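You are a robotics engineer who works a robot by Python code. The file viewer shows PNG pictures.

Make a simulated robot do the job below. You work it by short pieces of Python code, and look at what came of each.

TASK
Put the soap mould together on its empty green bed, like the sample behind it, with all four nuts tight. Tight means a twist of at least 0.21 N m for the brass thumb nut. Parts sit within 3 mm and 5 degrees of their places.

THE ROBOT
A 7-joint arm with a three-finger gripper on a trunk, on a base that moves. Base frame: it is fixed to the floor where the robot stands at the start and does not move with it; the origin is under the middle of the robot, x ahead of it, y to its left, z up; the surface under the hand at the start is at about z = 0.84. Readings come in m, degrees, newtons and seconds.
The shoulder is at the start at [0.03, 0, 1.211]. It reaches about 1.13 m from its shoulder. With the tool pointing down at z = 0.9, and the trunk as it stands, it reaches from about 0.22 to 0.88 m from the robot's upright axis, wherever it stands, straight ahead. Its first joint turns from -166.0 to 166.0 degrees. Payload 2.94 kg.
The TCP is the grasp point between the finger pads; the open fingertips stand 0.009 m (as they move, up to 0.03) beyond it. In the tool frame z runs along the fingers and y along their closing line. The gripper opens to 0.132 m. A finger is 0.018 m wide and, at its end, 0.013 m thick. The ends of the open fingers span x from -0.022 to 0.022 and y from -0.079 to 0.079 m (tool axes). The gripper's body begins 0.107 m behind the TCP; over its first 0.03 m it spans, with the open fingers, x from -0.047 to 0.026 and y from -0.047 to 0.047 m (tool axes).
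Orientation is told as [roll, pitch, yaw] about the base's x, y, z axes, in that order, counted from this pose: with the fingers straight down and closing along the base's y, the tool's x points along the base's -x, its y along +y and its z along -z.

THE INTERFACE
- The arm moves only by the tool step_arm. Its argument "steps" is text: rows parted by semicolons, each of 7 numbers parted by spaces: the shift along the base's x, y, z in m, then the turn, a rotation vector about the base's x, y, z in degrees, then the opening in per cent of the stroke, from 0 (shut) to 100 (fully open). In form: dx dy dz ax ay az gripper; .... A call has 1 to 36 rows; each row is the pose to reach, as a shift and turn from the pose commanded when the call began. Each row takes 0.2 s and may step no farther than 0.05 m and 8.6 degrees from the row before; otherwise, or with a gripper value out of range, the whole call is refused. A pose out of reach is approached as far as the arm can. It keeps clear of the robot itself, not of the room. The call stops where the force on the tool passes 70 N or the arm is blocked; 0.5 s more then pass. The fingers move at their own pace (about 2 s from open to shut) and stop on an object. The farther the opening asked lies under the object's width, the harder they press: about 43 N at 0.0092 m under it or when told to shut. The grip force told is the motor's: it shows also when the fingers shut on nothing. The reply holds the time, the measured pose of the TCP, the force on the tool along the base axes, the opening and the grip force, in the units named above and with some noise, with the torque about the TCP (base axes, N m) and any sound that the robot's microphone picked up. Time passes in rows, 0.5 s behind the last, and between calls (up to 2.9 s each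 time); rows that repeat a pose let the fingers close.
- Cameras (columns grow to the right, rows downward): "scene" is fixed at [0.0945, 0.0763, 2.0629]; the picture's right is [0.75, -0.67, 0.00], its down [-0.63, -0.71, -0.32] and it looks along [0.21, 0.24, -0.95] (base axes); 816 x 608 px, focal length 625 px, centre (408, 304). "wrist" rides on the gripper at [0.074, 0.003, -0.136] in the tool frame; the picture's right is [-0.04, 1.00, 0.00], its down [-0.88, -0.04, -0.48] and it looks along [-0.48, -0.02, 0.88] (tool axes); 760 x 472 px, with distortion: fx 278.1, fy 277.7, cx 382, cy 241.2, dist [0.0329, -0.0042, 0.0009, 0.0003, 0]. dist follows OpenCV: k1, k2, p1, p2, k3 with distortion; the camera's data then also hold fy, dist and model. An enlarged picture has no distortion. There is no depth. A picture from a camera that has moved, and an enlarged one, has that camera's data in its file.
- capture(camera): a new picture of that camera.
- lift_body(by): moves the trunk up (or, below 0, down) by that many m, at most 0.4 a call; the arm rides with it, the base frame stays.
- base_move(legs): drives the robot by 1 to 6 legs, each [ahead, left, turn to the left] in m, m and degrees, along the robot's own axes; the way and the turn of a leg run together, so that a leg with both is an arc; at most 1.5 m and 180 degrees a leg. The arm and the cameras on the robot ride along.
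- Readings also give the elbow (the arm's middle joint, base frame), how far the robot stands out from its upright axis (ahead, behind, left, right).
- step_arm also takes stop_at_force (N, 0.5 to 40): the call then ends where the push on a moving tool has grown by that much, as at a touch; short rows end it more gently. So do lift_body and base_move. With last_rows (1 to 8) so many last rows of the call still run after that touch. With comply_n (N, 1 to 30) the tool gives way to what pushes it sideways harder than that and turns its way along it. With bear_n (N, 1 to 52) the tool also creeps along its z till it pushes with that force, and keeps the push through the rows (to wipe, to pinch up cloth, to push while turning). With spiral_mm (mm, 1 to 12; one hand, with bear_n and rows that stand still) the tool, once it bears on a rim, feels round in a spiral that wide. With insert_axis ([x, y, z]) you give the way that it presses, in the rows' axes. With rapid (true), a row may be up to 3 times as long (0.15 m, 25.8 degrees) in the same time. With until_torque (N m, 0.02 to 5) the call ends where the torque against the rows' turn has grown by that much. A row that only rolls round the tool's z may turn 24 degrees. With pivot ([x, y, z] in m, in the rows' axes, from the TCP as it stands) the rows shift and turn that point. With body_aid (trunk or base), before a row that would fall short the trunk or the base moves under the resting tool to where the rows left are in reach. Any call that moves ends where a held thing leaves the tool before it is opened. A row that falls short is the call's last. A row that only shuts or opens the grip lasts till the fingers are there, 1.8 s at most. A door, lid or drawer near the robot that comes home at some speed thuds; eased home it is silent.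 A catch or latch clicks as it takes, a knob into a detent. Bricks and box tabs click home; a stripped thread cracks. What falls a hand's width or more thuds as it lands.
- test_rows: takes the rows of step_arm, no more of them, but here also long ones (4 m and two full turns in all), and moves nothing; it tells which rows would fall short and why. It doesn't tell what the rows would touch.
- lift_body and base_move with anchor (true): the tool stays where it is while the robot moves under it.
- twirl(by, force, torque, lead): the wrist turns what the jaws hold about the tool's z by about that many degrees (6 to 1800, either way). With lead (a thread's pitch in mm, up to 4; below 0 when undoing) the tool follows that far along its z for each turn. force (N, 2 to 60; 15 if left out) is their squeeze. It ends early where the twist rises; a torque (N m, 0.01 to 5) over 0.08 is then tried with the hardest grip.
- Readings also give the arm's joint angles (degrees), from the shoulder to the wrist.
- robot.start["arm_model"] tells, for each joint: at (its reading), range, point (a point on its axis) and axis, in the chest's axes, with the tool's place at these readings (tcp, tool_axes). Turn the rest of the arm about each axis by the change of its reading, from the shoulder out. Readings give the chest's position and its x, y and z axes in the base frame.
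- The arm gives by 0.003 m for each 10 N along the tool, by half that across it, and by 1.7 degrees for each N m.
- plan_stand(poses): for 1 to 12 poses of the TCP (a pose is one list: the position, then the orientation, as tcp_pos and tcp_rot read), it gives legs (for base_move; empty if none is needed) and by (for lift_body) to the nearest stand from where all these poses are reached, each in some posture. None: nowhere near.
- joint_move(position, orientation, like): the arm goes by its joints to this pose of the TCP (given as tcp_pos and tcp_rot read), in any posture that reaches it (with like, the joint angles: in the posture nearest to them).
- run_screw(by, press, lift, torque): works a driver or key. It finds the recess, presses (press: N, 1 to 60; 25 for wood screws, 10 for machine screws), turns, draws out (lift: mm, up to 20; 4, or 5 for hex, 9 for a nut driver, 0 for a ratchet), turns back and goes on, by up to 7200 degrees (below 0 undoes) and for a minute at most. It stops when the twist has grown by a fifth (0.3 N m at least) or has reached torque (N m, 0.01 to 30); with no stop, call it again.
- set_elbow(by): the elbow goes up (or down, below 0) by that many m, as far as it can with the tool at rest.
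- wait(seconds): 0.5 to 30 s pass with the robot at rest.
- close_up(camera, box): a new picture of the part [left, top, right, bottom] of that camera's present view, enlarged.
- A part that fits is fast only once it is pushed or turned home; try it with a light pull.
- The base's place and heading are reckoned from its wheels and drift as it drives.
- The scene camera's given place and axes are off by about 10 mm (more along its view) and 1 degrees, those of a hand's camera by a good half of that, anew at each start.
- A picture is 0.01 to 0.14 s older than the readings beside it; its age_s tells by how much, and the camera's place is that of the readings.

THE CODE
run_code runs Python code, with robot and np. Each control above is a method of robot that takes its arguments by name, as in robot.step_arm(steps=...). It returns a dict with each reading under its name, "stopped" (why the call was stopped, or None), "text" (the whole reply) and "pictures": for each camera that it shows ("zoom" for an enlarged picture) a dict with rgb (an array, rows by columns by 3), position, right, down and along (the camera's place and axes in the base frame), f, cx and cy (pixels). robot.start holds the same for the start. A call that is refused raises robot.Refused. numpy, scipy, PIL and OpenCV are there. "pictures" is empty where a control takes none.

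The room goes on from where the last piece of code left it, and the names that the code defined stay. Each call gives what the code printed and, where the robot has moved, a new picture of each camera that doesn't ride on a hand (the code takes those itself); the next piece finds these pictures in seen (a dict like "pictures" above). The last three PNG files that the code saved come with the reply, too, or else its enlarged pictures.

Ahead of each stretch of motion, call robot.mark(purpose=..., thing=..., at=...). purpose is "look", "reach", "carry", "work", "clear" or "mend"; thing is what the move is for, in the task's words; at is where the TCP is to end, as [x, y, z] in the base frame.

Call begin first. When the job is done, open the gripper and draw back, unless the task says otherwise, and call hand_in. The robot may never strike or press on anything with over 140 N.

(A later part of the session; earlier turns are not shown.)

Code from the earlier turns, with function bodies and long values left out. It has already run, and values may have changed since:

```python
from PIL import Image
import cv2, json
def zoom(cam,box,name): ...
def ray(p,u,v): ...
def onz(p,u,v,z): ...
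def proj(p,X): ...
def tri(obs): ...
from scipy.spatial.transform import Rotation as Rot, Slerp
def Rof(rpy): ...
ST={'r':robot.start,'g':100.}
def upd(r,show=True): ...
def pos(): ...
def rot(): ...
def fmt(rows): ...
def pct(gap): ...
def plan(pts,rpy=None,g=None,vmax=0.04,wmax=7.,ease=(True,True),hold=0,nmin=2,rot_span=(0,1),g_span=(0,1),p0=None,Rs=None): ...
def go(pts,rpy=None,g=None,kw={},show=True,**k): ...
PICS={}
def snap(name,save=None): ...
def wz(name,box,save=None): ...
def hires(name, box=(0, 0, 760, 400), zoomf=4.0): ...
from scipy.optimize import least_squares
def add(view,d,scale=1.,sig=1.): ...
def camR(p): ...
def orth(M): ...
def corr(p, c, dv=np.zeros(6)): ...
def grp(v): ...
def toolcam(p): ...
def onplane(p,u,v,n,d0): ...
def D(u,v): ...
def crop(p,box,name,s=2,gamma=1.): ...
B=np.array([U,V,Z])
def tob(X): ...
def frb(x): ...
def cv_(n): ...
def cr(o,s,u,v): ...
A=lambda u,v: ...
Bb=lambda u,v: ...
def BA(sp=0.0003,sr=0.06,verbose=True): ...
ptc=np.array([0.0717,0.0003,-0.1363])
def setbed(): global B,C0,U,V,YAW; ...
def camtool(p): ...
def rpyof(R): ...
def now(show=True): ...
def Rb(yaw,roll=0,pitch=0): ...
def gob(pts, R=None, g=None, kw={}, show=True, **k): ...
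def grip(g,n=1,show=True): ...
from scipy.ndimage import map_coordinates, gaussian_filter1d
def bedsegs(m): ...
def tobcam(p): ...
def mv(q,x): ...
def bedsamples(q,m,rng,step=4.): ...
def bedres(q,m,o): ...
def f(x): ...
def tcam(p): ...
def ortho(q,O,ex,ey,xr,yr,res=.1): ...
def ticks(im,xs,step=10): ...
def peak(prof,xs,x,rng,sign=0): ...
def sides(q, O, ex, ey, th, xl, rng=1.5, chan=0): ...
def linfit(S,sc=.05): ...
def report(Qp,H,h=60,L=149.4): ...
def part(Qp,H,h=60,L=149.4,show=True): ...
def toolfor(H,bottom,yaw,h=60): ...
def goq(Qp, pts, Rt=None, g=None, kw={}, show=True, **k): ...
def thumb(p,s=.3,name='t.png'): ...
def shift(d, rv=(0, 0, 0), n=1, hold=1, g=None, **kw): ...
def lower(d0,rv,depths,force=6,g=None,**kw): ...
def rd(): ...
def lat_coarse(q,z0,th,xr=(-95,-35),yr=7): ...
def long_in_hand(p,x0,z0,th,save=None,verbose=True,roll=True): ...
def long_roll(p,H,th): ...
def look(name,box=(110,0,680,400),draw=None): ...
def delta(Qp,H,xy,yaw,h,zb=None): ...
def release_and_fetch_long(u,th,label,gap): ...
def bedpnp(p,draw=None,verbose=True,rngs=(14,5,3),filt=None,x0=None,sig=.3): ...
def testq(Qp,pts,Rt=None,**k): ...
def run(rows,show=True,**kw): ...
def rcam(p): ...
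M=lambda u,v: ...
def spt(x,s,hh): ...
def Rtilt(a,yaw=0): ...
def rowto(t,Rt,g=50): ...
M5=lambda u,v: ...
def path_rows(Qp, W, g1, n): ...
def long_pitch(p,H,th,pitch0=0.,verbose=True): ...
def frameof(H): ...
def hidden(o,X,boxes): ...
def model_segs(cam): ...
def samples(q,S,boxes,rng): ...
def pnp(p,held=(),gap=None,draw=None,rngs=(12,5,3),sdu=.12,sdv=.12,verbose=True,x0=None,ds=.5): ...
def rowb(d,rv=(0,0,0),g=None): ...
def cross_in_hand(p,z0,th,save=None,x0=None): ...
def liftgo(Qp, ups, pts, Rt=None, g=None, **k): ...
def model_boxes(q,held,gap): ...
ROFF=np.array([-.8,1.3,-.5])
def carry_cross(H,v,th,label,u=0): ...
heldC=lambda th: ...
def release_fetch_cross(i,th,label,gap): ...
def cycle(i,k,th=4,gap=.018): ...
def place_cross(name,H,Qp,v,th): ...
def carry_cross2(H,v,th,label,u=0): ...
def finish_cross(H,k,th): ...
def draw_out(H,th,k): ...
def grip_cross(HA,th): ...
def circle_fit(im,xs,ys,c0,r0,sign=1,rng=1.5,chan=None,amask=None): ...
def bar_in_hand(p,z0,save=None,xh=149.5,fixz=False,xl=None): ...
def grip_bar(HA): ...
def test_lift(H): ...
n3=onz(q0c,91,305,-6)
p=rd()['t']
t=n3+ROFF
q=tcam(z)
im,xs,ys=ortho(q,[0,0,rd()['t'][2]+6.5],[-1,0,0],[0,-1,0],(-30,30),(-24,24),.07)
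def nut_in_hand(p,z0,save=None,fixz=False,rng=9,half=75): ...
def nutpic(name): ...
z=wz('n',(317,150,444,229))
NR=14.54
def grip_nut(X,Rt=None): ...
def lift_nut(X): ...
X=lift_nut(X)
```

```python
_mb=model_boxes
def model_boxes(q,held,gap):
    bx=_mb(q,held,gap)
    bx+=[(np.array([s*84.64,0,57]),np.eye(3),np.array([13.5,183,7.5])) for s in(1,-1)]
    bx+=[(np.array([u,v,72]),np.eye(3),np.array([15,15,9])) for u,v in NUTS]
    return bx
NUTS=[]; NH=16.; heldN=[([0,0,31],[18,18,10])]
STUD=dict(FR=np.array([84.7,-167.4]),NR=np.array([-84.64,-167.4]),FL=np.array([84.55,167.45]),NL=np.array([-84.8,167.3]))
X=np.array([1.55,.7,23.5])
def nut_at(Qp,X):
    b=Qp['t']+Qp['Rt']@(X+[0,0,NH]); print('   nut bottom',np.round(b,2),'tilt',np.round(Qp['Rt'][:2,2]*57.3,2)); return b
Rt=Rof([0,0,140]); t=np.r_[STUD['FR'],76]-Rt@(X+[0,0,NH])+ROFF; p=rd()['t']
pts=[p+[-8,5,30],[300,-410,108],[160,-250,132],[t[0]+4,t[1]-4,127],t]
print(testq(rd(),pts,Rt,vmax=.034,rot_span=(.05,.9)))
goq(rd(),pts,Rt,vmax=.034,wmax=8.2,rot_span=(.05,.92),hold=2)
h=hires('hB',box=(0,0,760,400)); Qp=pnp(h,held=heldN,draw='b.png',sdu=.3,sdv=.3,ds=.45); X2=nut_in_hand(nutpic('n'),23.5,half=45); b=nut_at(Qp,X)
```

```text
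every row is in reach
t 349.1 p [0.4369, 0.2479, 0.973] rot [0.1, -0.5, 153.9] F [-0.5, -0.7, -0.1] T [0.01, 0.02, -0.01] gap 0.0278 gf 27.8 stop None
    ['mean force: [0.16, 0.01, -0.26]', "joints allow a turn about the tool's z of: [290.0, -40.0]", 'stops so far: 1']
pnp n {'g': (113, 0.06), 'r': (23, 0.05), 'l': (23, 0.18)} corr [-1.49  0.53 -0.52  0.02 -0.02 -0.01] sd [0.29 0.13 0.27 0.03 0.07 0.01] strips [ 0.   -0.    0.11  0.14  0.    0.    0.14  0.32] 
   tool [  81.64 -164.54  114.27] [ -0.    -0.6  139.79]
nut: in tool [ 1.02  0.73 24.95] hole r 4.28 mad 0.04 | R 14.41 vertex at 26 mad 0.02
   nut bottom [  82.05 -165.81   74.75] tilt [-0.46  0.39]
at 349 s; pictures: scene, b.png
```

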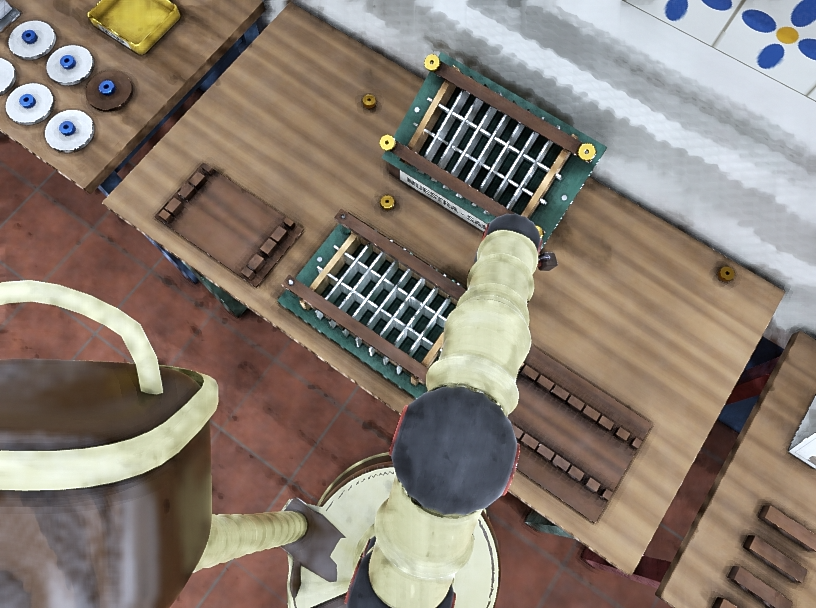

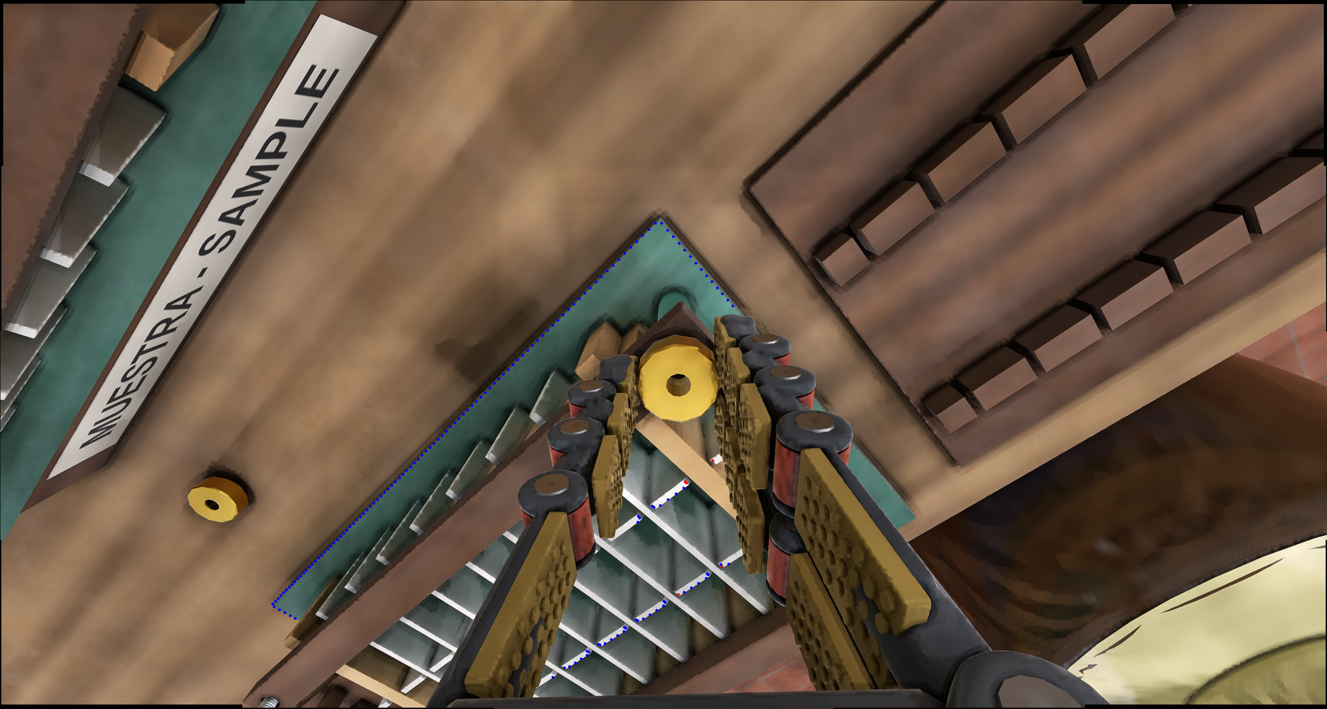

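```python
X=np.array([1.75,.7,23.2])
def nut_delta(Qp,X,stud):
    yaw=rpyof(Qp['Rt'])[2]; Rt=Rof([0,0,yaw]); b=Qp['t']+Qp['Rt']@(X+[0,0,NH])
    t=np.r_[stud,b[2]]-Rt@(X+[0,0,NH]); rv=Rot.from_matrix(Rt@Qp['Rt'].T).as_rotvec(degrees=True)
    print('   nut bottom',np.round(b,2),'off',np.round(b[:2]-stud,2),'rv',np.round(rv,2)); return t-Qp['t'],rv,b
d,rv,b=nut_delta(Qp,X,STUD['FR'])
shift([d[0]*.75,d[1]*.6,-1.2],rv*.7,n=2,hold=2)
h=hires('hC',box=(130,60,640,400)); Qp=pnp(h,held=heldN,sdu=.3,sdv=.3); d,rv,b=nut_delta(Qp,X,STUD['FR']); thumb(h,.15)
```

```text
nut bottom [  82.21 -165.94   75.05] off [-2.49  1.46] rv [-0.39 -0.46  0.  ]
t 350.0 p [0.4392, 0.2467, 0.9704] rot [0.0, 0.0, 153.9] F [0.3, -0.1, -0.7] T [-0.01, -0.03, -0.01] gap 0.0278 gf 27.8 stop None
    ['mean force: [0.19, 0.31, -0.3]', "joints allow a turn about the tool's z of: [290.0, -40.0]", 'stops so far: 1']
   moved [ 1.94 -1.72 -2.6 ] [-0.25 -0.45 -0.  ]
pnp n {'g': (112, 0.06), 'r': (22, 0.06), 'l': (25, 0.19)} corr [-1.98  1.75  1.3   0.05 -0.05 -0.08] sd [0.28 0.13 0.27 0.04 0.07 0.01] strips [-0.    0.    0.23  0.09 -0.    0.    0.15  0.39] 
   tool [  83.14 -165.7   112.31] [ -0.11  -0.08 139.79]
   nut bottom [  84.03 -167.27   73.11] off [-0.67  0.13] rv [-0.13  0.01  0.  ]
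at 350 s; pictures: scene, t.png
```

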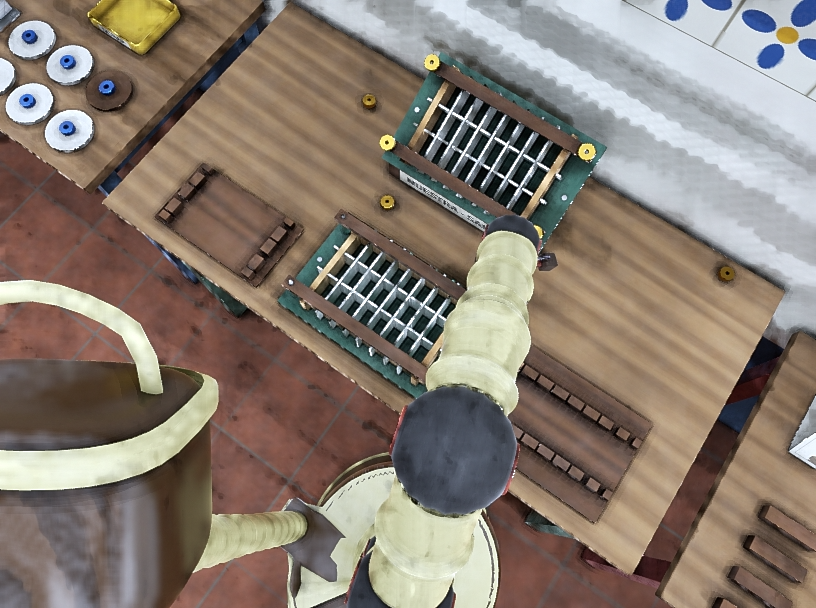

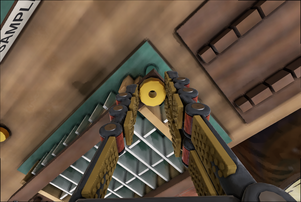

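```python
lower([.35,0],[0,0,0],[1,2,3,4,5,6,7,8,9,10,11],force=4)
h=hires('hC',box=(130,60,640,400)); Qp=pnp(h,held=heldN,sdu=.3,sdv=.3); X2=nut_in_hand(nutpic('n'),23.2,half=45); d,rv,b=nut_delta(Qp,X,STUD['FR']); Image.fromarray(PICS['n']['rgb']).save('b.png')
```

```text
t 351.8 p [0.4394, 0.2481, 0.9662] rot [-0.2, -0.1, 153.9] F [0.0, 4.2, -1.3] T [0.05, -0.01, -0.02] gap 0.0278 gf 28.1 stop stopped in row 7: the force on the tool changed by as much as was asked; the commanded pose now lies on the row's line, as far along as the tool got
    ["joints allow a turn about the tool's z of: [290.0, -40.0]", 'stops so far: 1', "stopped in row 7: the force on the tool changed by as much as was asked; the commanded pose now lies on the row's line, as far along as the tool got"]
   moved [ 0.53  1.31 -4.2 ]
pnp n {'g': (111, 0.05), 'r': (21, 0.04), 'l': (22, 0.19)} corr [-2.31  0.86  0.45  0.14 -0.04 -0.09] sd [0.29 0.13 0.28 0.04 0.07 0.01] strips [-0.    0.    0.15  0.21  0.    0.    0.07  0.45] 
   tool [  83.62 -165.79  108.16] [ -0.28  -0.08 139.79]
nut: in tool [ 0.83  0.68 25.4 ] hole r 4.27 mad 0.03 | R 14.34 vertex at 26 mad 0.03
   nut bottom [  84.59 -167.28   68.95] off [-0.11  0.12] rv [-0.26  0.12  0.  ]
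at 352 s; pictures: scene, b.png
```

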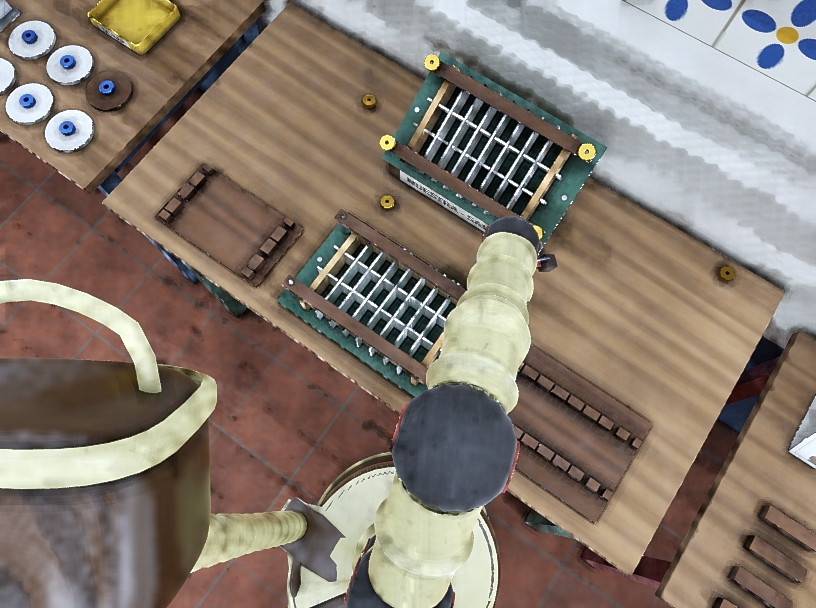

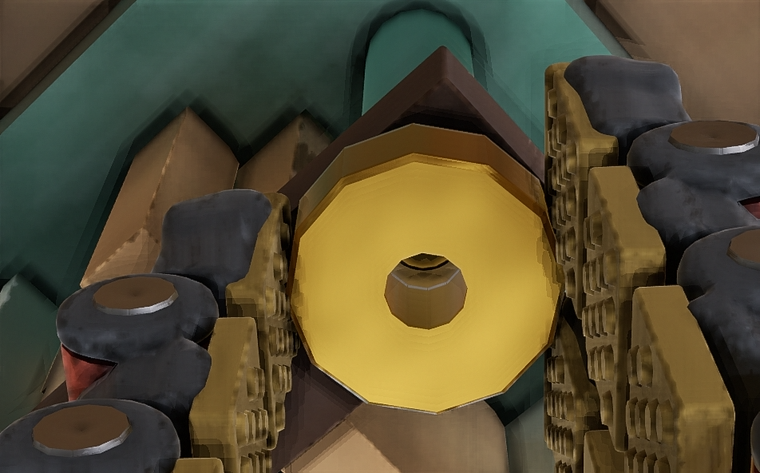

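```python
import inspect
print(ST.keys())
print(rd())
```

```text
dict_keys(['r', 'g', 'pic', 't', 'R', 'H', 'Qp'])
{'t': array([  84.33  , -164.7276,  107.2932]), 'Rt': array([[ 0.764 , -0.6452,  0.0009],
       [-0.6452, -0.764 ,  0.0038],
       [-0.0017, -0.0035, -1.    ]])}
at 352 s; pictures: none, as the robot has not moved
```

```python
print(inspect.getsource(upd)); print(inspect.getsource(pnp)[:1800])
print(ST['r']['text'])
h=hires('h'); thumb(h,.35,'t.png')
Qp=pnp(h,held=heldN,sdu=.3,sdv=.3)
X=nut_in_hand(nutpic('n'),23.2,'a.png',half=45)
print(nut_delta(Qp,X,np.array(STUD['FR'])))
```

```text
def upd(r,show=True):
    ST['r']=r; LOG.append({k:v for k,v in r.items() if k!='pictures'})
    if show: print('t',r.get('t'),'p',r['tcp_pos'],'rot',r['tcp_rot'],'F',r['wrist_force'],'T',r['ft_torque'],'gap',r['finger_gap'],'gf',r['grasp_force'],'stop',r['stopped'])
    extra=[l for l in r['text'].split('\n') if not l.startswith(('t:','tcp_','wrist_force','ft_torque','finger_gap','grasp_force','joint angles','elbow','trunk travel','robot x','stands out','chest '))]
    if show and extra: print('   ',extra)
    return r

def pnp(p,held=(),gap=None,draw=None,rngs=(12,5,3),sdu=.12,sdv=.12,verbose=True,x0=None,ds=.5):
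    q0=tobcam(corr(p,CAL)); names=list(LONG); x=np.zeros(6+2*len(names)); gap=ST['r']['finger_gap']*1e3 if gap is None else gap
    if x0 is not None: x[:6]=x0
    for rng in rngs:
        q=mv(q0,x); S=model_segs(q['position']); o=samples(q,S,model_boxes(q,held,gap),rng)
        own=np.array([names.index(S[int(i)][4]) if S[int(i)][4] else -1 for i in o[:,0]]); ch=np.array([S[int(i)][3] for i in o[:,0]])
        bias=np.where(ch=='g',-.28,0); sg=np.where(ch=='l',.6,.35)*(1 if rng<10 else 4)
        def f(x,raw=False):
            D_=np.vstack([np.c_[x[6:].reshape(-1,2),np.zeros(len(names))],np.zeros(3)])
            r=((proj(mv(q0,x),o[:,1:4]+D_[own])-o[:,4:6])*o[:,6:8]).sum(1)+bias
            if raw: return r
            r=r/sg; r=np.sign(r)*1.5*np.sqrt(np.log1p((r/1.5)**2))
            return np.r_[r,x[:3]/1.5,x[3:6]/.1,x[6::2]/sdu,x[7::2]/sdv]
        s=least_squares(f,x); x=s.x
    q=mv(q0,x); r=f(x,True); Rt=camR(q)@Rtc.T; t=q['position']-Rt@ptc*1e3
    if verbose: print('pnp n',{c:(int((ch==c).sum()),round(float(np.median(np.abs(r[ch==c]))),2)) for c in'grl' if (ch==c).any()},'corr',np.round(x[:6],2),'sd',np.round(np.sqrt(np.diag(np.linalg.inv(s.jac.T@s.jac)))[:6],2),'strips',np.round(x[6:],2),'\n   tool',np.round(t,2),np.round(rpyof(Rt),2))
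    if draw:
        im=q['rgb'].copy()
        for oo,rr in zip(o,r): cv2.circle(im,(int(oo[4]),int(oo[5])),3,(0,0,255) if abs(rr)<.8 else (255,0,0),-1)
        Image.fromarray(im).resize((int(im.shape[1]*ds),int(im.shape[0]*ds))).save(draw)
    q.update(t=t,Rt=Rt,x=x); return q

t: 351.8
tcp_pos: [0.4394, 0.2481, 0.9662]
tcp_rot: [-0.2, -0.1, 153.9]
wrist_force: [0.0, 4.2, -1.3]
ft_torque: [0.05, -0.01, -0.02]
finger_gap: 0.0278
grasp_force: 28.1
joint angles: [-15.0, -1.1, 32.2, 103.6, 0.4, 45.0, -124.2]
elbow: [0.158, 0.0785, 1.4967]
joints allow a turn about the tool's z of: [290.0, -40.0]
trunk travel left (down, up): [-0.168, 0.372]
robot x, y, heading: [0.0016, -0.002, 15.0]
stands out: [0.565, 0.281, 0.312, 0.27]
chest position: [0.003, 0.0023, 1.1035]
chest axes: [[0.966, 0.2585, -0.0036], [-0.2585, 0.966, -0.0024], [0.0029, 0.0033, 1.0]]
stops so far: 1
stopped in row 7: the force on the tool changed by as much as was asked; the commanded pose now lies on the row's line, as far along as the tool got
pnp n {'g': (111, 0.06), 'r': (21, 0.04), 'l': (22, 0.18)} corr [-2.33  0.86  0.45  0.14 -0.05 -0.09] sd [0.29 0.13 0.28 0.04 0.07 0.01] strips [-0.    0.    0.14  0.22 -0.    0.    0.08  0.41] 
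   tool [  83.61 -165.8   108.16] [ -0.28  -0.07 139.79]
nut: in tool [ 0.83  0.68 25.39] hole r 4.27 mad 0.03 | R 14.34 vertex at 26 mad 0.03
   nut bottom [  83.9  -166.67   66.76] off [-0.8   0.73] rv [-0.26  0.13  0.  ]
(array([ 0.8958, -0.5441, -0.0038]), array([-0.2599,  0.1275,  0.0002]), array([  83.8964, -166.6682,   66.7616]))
at 352 s; pictures: t.png, a.png
```

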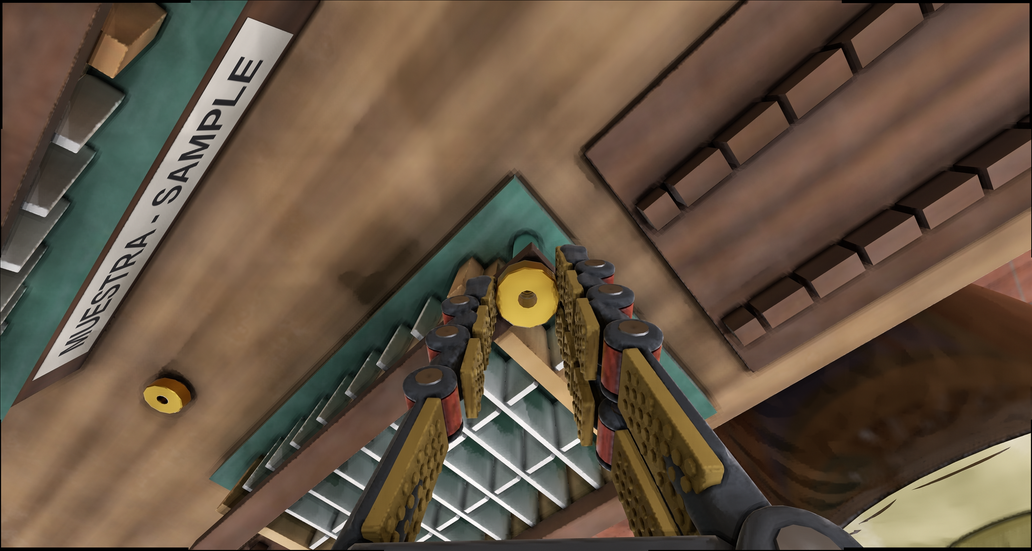

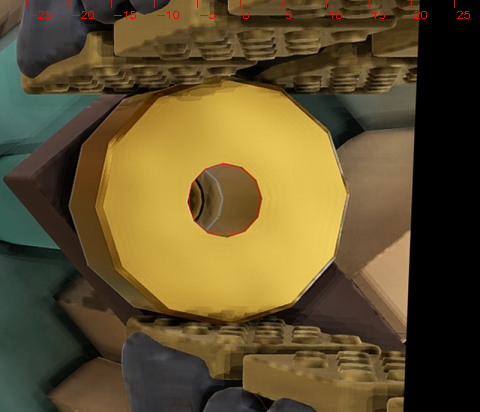

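```python
def start_turn(Qp,stud,deg=274,n=33,bear=4):
    pv=(np.r_[stud,70.5]-Qp['t'])@B/1e3
    ss=np.r_[.4,.8,np.ones(n-4),.8,.5]; ss=np.cumsum(ss); ss=ss/ss[-1]
    assert np.diff(np.r_[0,ss]).max()*deg<8.6,np.diff(np.r_[0,ss]).max()*deg
    rows=[rowb([0,0,-1.25*deg*s/360],[0,0,-deg*s]) for s in ss]
    return run(rows,pivot=[float(x) for x in pv],bear_n=bear,until_torque=.25)
robot.mark(purpose='work',thing='brass thumb nut on the far right stud',at=[float(x) for x in frb(np.array([84.7,-167.4,107])/1e3)])
r=start_turn(Qp,np.array(STUD['FR']),deg=272,n=34)
print(r['text'])
h=hires('h'); thumb(h,.35,'t.png')
X=nut_in_hand(nutpic('n'),23.2,'a.png',half=45)
Qp=pnp(h,held=heldN,sdu=.3,sdv=.3)
print(nut_delta(Qp,X,np.array(STUD['FR'])))
```

```text
t 359.1 p [0.4391, 0.2448, 0.9637] rot [-0.5, 0.5, -117.8] F [-6.3, 6.4, 4.4] T [0.1, 0.04, 0.05] gap 0.0278 gf 27.9 stop None
    ["joints allow a turn about the tool's z of: [20.0, -320.0]", 'stops so far: 1']
t: 359.1
tcp_pos: [0.4391, 0.2448, 0.9637]
tcp_rot: [-0.5, 0.5, -117.8]
wrist_force: [-6.3, 6.4, 4.4]
ft_torque: [0.1, 0.04, 0.05]
finger_gap: 0.0278
grasp_force: 27.9
joint angles: [-14.5, -1.0, 32.2, 103.7, 0.9, 44.8, 146.7]
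elbow: [0.1572, 0.0821, 1.4971]
joints allow a turn about the tool's z of: [20.0, -320.0]
trunk travel left (down, up): [-0.168, 0.372]
robot x, y, heading: [0.0016, -0.002, 15.0]
stands out: [0.563, 0.281, 0.312, 0.27]
chest position: [0.0025, 0.0032, 1.1028]
chest axes: [[0.966, 0.2584, -0.0028], [-0.2584, 0.966, -0.003], [0.0019, 0.0036, 1.0]]
stops so far: 1
nut: in tool [ 1.5   0.63 24.31] hole r 4.29 mad 0.04 | R 14.44 vertex at 26 mad 0.03
pnp n {'g': (37, 0.05), 'r': (46, 0.04), 'l': (46, 0.25)} corr [-2.39 -0.74 -0.1   0.01 -0.07  0.05] sd [0.2  0.15 0.16 0.02 0.05 0.01] strips [-0.   -0.    0.4  -0.01  0.   -0.    0.34  0.14] 
   tool [  82.84 -168.93  106.16] [  -0.44    0.38 -131.93]
   nut bottom [  84.26 -167.84   65.86] off [-0.44 -0.44] rv [-0.57 -0.08 -0.  ]
(array([0.3843, 0.8419, 0.007 ]), array([-0.5732, -0.0769, -0.0014]), array([  84.2616, -167.8386,   65.8589]))
at 359 s; pictures: scene, t.png, a.png
```

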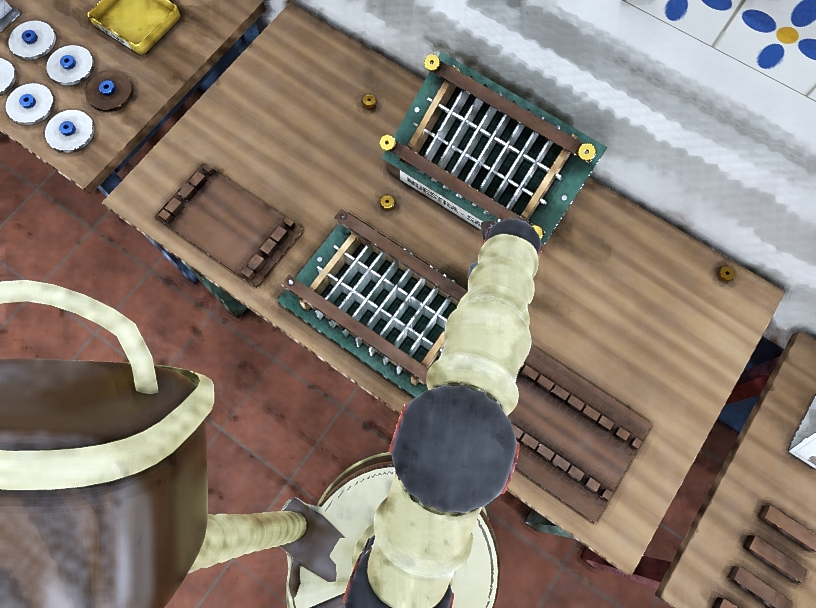

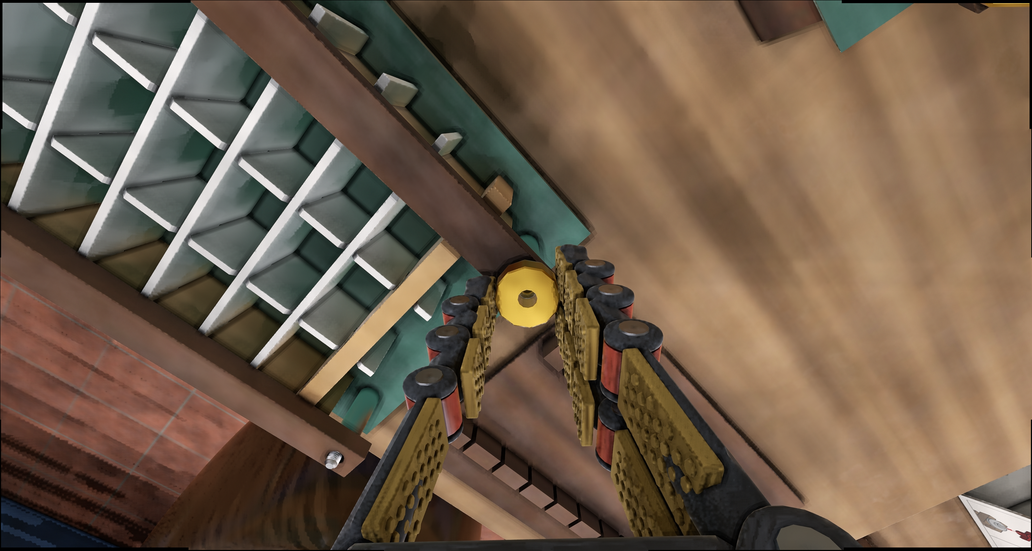

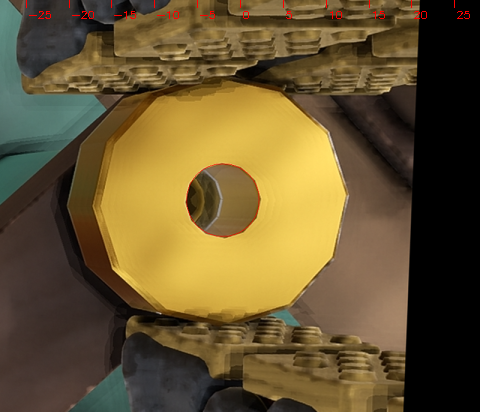

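```python
def recentre(Qp,stud,back=264,gap=.038,dz=0.):
    F=B@np.array(ST['r']['wrist_force']); free=Qp['t'][:2]-F[:2]*.15
    d=np.r_[(np.array(stud)-free)*.8,dz]; print('F bed',np.round(F,1),'shift',np.round(d,2))
    g=pct(gap); zt=rot()[:,2]
    rows=[rowb([0,0,0],g=g),rowb(d*.5,g=g),rowb(d,g=g)]
    ss=np.cumsum(np.r_[.4,.8,np.ones(10),.8,.4]); ss/=ss[-1]
    rows+=[rowb(d,g=g)[:3]+list(-zt*back*s)+[g] for s in ss]
    return rows
rows=recentre(Qp,STUD['FR'],back=272)
print(robot.test_rows(steps=fmt(rows))['text'])
```

```text
F bed [-4.6  7.7  4.4] shift [0.94 2.15 0.  ]
every row is in reach
at 359 s; pictures: scene
```

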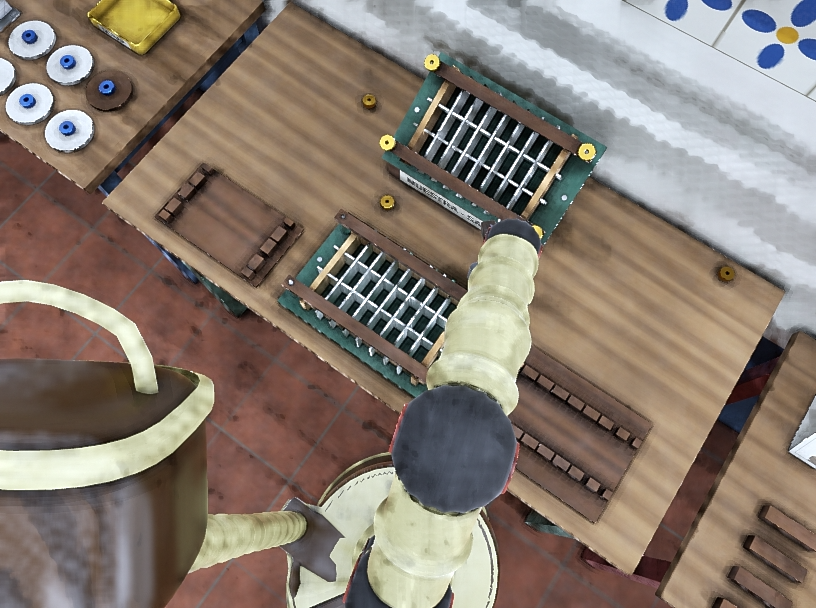

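```python
def recentre(Qp,stud,back=264,gap=.038,dz=0.):
    F=B@np.array(ST['r']['wrist_force']); free=Qp['t'][:2]-F[:2]*.15
    d=np.r_[(np.array(stud)-free)*.8,dz]; print('F bed',np.round(F,1),'shift',np.round(d,2))
    g=pct(gap)
    rows=[rowb([0,0,0],g=g),rowb(d*.5,g=g),rowb(d,g=g)]
    ss=np.cumsum(np.r_[.4,.8,np.ones(10),.8,.4]); ss/=ss[-1]
    rows+=[rowb(d,[0,0,back*s],g=g) for s in ss]
    return rows
r=run(recentre(Qp,STUD['FR'],back=272))
h=hires('h'); thumb(h,.35,'t.png')
X=nut_in_hand(nutpic('n'),23.2,'a.png',half=75)
Qp=pnp(h,held=heldN,sdu=.3,sdv=.3)
print(nut_delta(Qp,X,np.array(STUD['FR'])))
```

```text
F bed [-4.6  7.7  4.4] shift [0.94 2.15 0.  ]
t 364.2 p [0.4407, 0.2466, 0.9626] rot [0.4, 0.3, 154.2] F [-0.2, -0.8, -0.2] T [0.02, 0.0, 0.01] gap 0.038 gf 0.1 stop None
    ["joints allow a turn about the tool's z of: [290.0, -40.0]", 'stops so far: 1']
nut: in tool [ 0.06  0.65 22.  ] hole r 4.34 mad 0.03 | R 14.65 vertex at 28 mad 0.05
pnp n {'g': (107, 0.04), 'r': (26, 0.05), 'l': (27, 0.44)} corr [-3.33  0.2   0.43  0.09 -0.01 -0.18] sd [0.28 0.12 0.26 0.03 0.07 0.01] strips [ 0.    0.    0.2   0.03  0.   -0.    0.21  0.26] 
   tool [  84.3  -166.19  104.24] [  0.3    0.3  139.98]
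   nut bottom [  83.95 -167.     66.24] off [-0.75  0.4 ] rv [0.42 0.04 0.  ]
(array([ 0.7713, -0.6781,  0.0047]), array([0.418 , 0.038 , 0.0008]), array([  83.9538, -166.9991,   66.2391]))
at 364 s; pictures: scene, t.png, a.png
```

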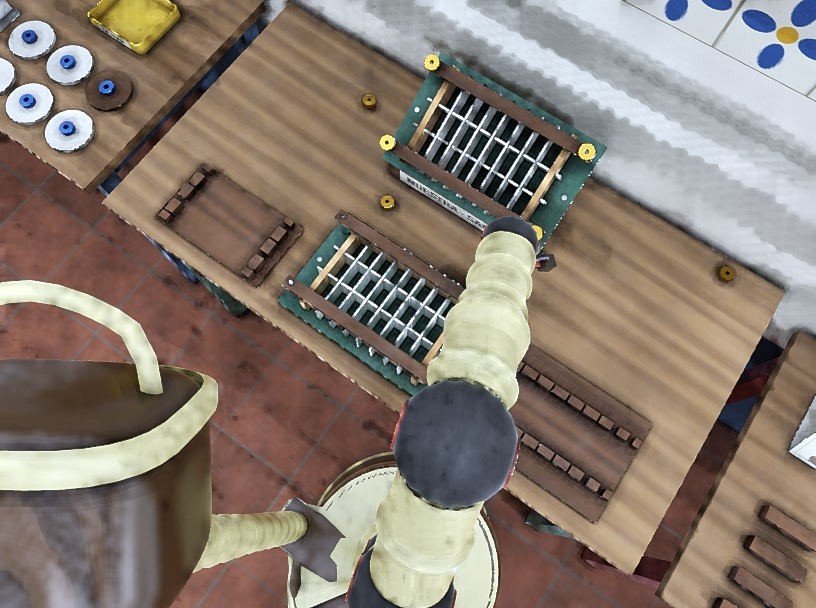

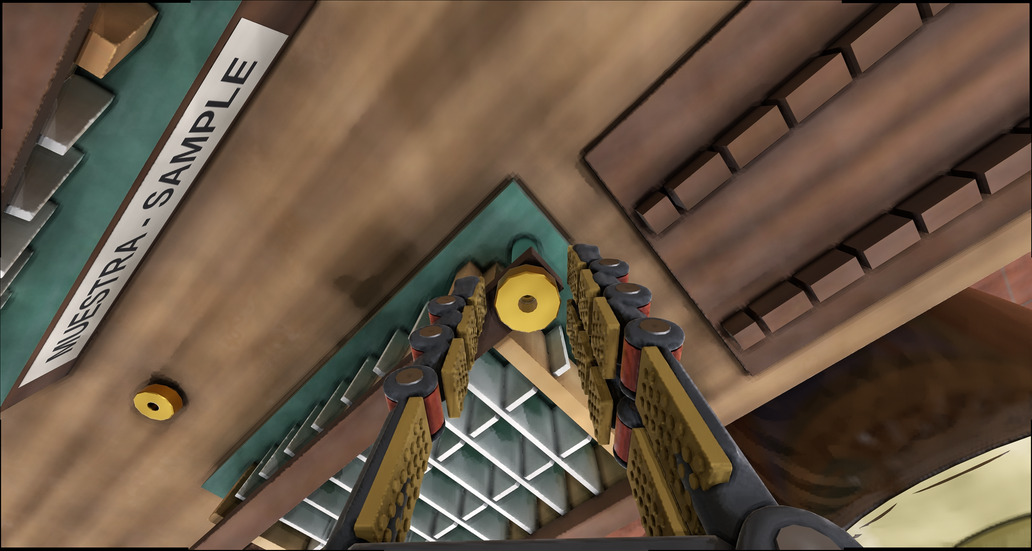

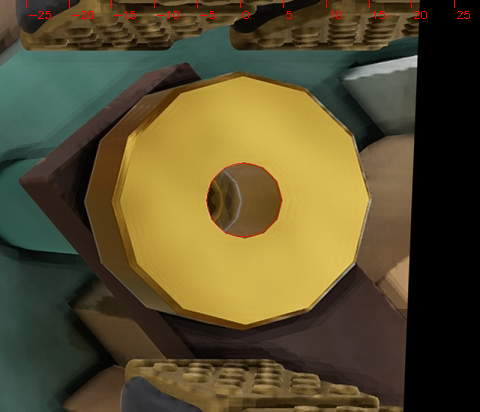

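```python
r=robot.twirl(by=1800,force=15,torque=0.32,lead=1.25); upd(r); ST['g']=pct(r['finger_gap'])
print({k:v for k,v in r.items() if k not in('pictures','text')})
h=hires('h'); thumb(h,.35,'t.png')
X=nut_in_hand(nutpic('n'),23.2,'a.png',half=75)
Qp=pnp(h,held=heldN,sdu=.3,sdv=.3)
print(nut_delta(Qp,X,np.array(STUD['FR'])))
```

```text
t 425.2 p [0.4403, 0.2458, 0.9582] rot [-0.9, 0.0, -116.3] F [-0.8, -0.1, -0.5] T [-0.01, 0.02, 0.0] gap 0.042 gf 0.0 stop None
    ['mean force: [-0.57, -0.05, -0.26]', 'stops so far: 1', 'fingers rolled: 1170.0', 'strokes: 7']
{'stopped': None, 't': 425.2, 'tcp_pos': [0.4403, 0.2458, 0.9582], 'tcp_rot': [-0.9, 0.0, -116.3], 'wrist_force': [-0.8, -0.1, -0.5], 'mean force': [-0.57, -0.05, -0.26], 'ft_torque': [-0.01, 0.02, 0.0], 'finger_gap': 0.042, 'grasp_force': 0.0, 'joint angles': [-14.6, 0.0, 32.1, 103.5, 1.2, 44.7, 144.9], 'elbow': [0.1643, 0.083, 1.497], 'trunk travel left (down, up)': [-0.168, 0.372], 'robot x, y, heading': [0.0016, -0.002, 15.0], 'stands out': [0.565, 0.281, 0.31, 0.27], 'chest position': [0.0037, 0.0033, 1.1022], 'chest axes': [[0.966, 0.2584, -0.0036], [-0.2584, 0.966, -0.0018], [0.003, 0.0026, 1.0]], 'stops so far': 1, 'fingers rolled': 1170.0, 'strokes': 7}
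nut: in tool [ 0.22 -0.18 22.35] hole r 4.35 mad 0.03 | R 14.62 vertex at 6 mad 0.06
pnp n {'g': (34, 0.08), 'r': (42, 0.05), 'l': (41, 0.15)} corr [-1.42 -0.53  0.65  0.06  0.08 -0.09] sd [0.22 0.16 0.17 0.02 0.06 0.01] strips [ 0.   -0.    0.26  0.12  0.   -0.    0.25  0.2 ] 
   tool [  84.21 -168.63   99.86] [  -0.94    0.05 -130.32]
   nut bottom [  83.75 -167.91   61.52] off [-0.95 -0.51] rv [-0.65 -0.68 -0.  ]
(array([0.491 , 0.9435, 0.0084]), array([-0.646 , -0.6843, -0.0004]), array([  83.7511, -167.9112,   61.5187]))
at 425 s; pictures: scene, t.png, a.png
```

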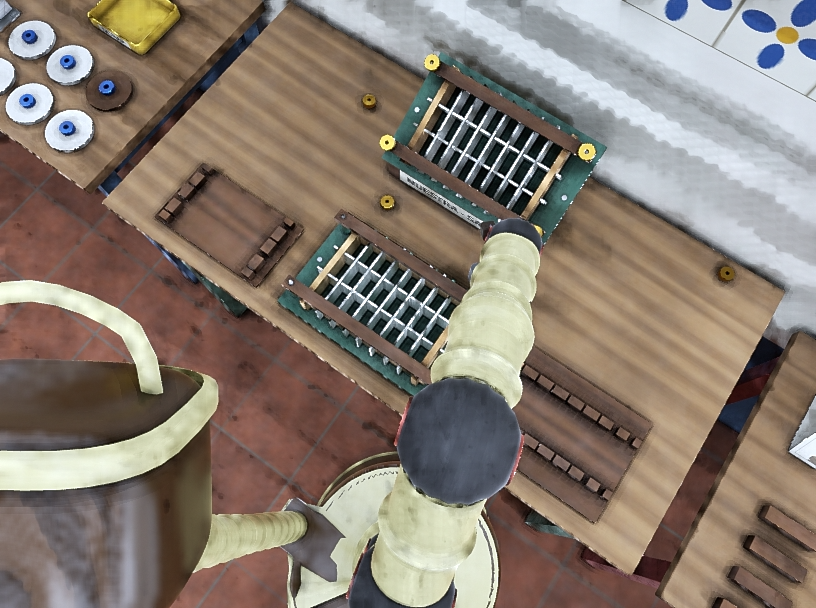

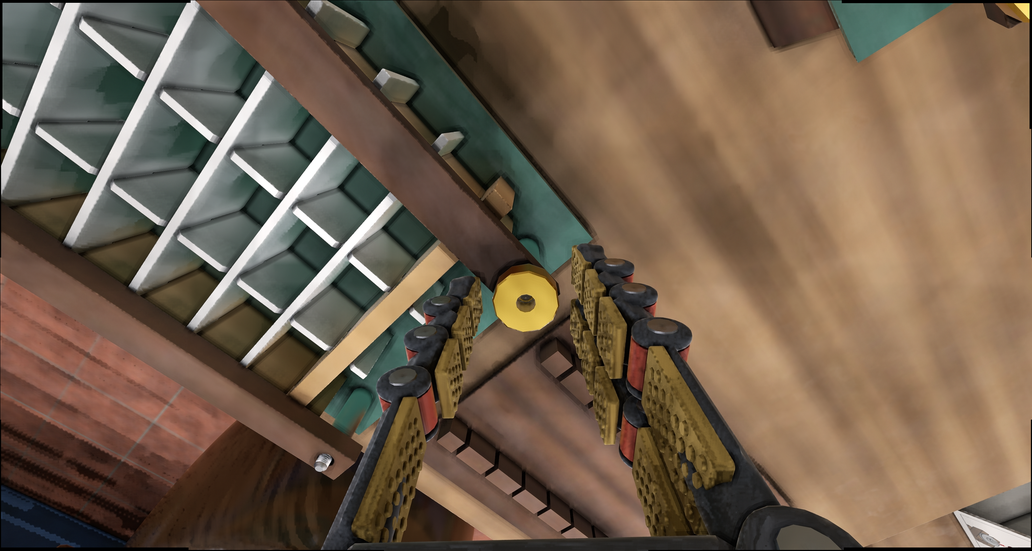

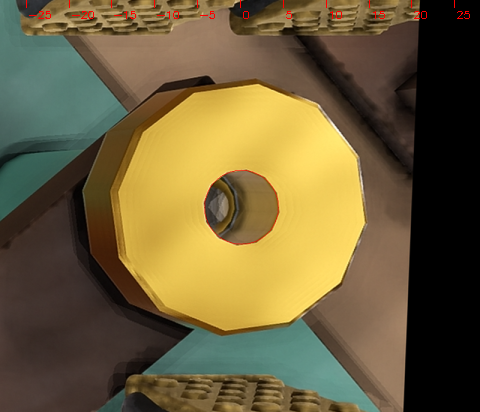

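```python
print(r['text'])
print(list(PICS.keys())[-30:])
z=zoom('scene',(270,190,406,292),'s.png')
```

```text
t: 425.2
tcp_pos: [0.4403, 0.2458, 0.9582]
tcp_rot: [-0.9, 0.0, -116.3]
wrist_force: [-0.8, -0.1, -0.5]
mean force: [-0.57, -0.05, -0.26]
ft_torque: [-0.01, 0.02, 0.0]
finger_gap: 0.042
grasp_force: 0.0
joint angles: [-14.6, 0.0, 32.1, 103.5, 1.2, 44.7, 144.9]
elbow: [0.1643, 0.083, 1.497]
trunk travel left (down, up): [-0.168, 0.372]
robot x, y, heading: [0.0016, -0.002, 15.0]
stands out: [0.565, 0.281, 0.31, 0.27]
chest position: [0.0037, 0.0033, 1.1022]
chest axes: [[0.966, 0.2584, -0.0036], [-0.2584, 0.966, -0.0018], [0.003, 0.0026, 1.0]]
stops so far: 1
fingers rolled: 1170.0
strokes: 7
['h1', 'h2', 'w2', 'h3', 'h4', 'h5', 'h6', 'z6', 'h7', 'h8', 'h9', 'h10', 'hA', 'hA2', 'hB', 'hC', 'hD', 'hm', 'hm2', 'm', 'hm3', 'hm4', 'hm5', 'hm6', 'hm7', 'hA3', 'hbar2', 'hN', 'n', 'h']
at 425 s; pictures: s.png
```

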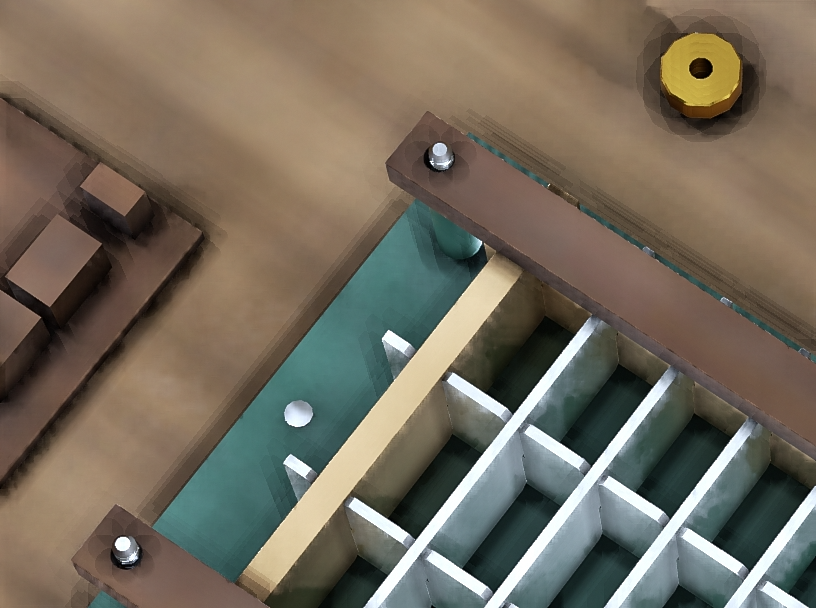

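```python
def nut_top(Qp,X,stud):
    # height of the nut's top where the ray through its hole meets the stud's axis
    c=Qp['t']+Qp['Rt']@(ptc*1e3); p=Qp['t']+Qp['Rt']@X; d=p-c
    s=(np.array(stud)-c[:2])@d[:2]/(d[:2]@d[:2]); q=c+s*d
    print('   nut top z %.2f (side miss %.2f), by size %.2f'%(q[2],np.linalg.norm(q[:2]-stud),p[2])); return q[2]
nut_top(Qp,X,STUD['FR'])
r=robot.twirl(by=720,force=15,torque=0.32,lead=1.25); upd(r); ST['g']=pct(r['finger_gap'])
h=hires('h'); thumb(h,.35,'t.png')
X=nut_in_hand(nutpic('n'),23.2,'a.png',half=75)
Qp=pnp(h,held=heldN,sdu=.3,sdv=.3)
nut_top(Qp,X,STUD['FR'])
```

```text
nut top z 79.79 (side miss 0.09), by size 77.52
t 444.9 p [0.4396, 0.2452, 0.9599] rot [0.3, 0.1, 55.1] F [0.1, 0.2, -0.5] T [0.0, 0.01, 0.03] gap 0.0417 gf 0.0 stop the twist at the wrist rose to the torque asked for
    ['mean force: [0.09, -0.67, -0.32]', 'stops so far: 1', 'fingers rolled: 1.0', 'strokes: 2', 'stopped: the twist at the wrist rose to the torque asked for']
nut: in tool [-1.69  0.05 23.37] hole r 4.31 mad 0.04 | R 14.52 vertex at 9 mad 0.03
pnp n {'g': (43, 0.05), 'r': (70, 0.06), 'l': (75, 0.27)} corr [ 0.15  1.69 -0.4   0.09 -0.07 -0.08] sd [0.3  0.08 0.15 0.02 0.06 0.01] strips [ 0.   -0.   -0.05  0.09  0.    0.    0.04  0.11] 
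   tool [  83.9  -167.84  100.8 ] [ 0.15 -0.08 40.92]
   nut top z 79.22 (side miss 0.30), by size 77.43
at 445 s; pictures: scene, t.png, a.png
```

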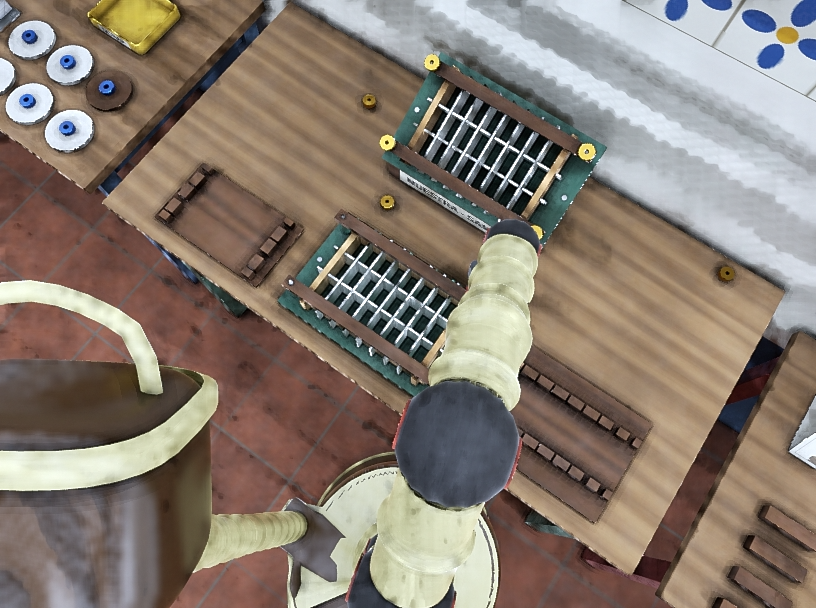

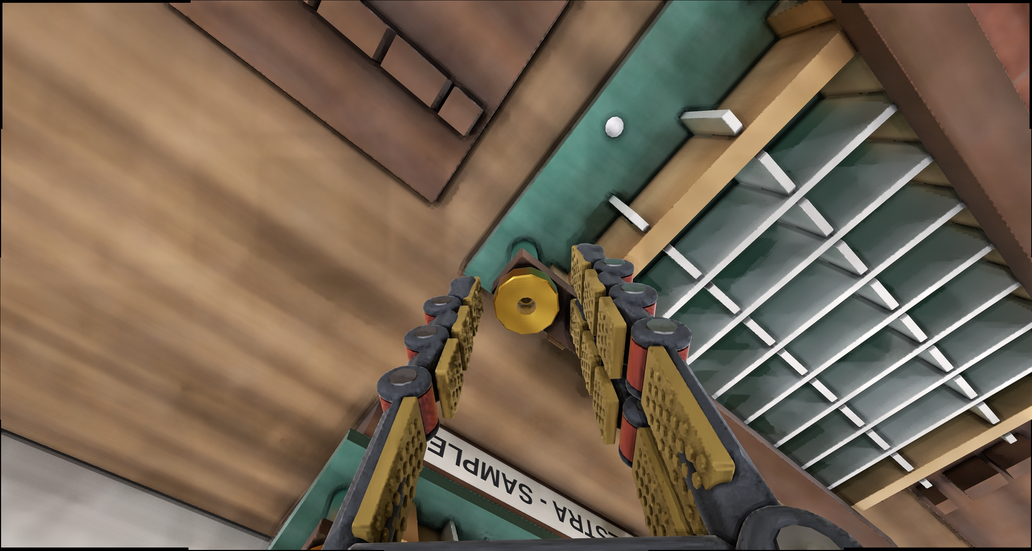

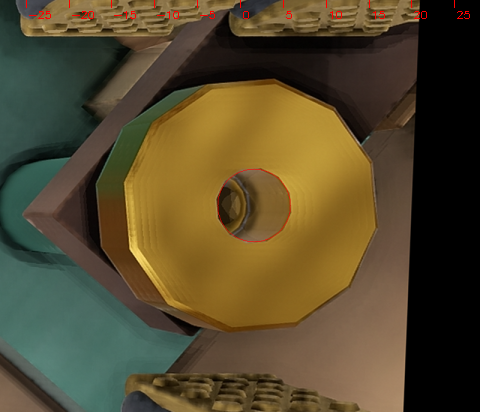

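```python
NUTS.append(tuple(STUD['FR']))
z=zoom('scene',(612,180,816,332),'s.png')
w=robot.capture(camera='wrist')['pictures']['wrist']; Image.fromarray(w['rgb']).resize((1140,708),Image.LANCZOS).save('w.png')
z2=zoom('scene',(544,0,816,203),'s2.png')
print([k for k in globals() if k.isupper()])
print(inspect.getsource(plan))
```

```text
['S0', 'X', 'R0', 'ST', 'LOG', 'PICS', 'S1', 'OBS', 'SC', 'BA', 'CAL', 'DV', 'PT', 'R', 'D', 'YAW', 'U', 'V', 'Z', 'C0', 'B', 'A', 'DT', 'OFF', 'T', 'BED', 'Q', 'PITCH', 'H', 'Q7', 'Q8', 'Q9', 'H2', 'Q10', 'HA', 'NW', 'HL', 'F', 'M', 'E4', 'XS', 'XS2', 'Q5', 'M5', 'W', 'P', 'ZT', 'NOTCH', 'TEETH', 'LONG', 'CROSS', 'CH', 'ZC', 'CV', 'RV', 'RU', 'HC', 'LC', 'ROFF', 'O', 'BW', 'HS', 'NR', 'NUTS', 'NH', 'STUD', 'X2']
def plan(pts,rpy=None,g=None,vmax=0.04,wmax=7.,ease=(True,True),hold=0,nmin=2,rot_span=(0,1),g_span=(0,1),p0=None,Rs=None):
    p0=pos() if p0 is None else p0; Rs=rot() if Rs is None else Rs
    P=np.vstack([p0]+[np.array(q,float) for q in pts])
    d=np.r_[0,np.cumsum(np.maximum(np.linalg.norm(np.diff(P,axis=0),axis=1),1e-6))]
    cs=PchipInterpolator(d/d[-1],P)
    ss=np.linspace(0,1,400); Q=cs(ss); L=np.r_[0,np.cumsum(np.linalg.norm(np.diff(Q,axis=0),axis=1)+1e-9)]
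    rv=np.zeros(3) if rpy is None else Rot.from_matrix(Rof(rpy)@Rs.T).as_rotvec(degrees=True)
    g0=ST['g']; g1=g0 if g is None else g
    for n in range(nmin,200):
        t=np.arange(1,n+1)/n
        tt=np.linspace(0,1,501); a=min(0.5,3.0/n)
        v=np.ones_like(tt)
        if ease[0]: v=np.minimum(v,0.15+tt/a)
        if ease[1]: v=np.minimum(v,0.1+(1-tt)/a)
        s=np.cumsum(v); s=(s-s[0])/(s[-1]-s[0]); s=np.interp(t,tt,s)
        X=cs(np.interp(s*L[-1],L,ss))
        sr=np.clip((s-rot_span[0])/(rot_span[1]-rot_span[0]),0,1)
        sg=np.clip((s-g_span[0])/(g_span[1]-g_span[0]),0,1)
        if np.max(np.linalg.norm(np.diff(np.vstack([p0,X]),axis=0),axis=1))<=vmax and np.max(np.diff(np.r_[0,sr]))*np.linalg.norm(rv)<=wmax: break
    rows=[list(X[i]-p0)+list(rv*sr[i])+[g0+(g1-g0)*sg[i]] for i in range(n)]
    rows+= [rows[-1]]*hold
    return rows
at 445 s; pictures: s.png, w.png, s2.png
```

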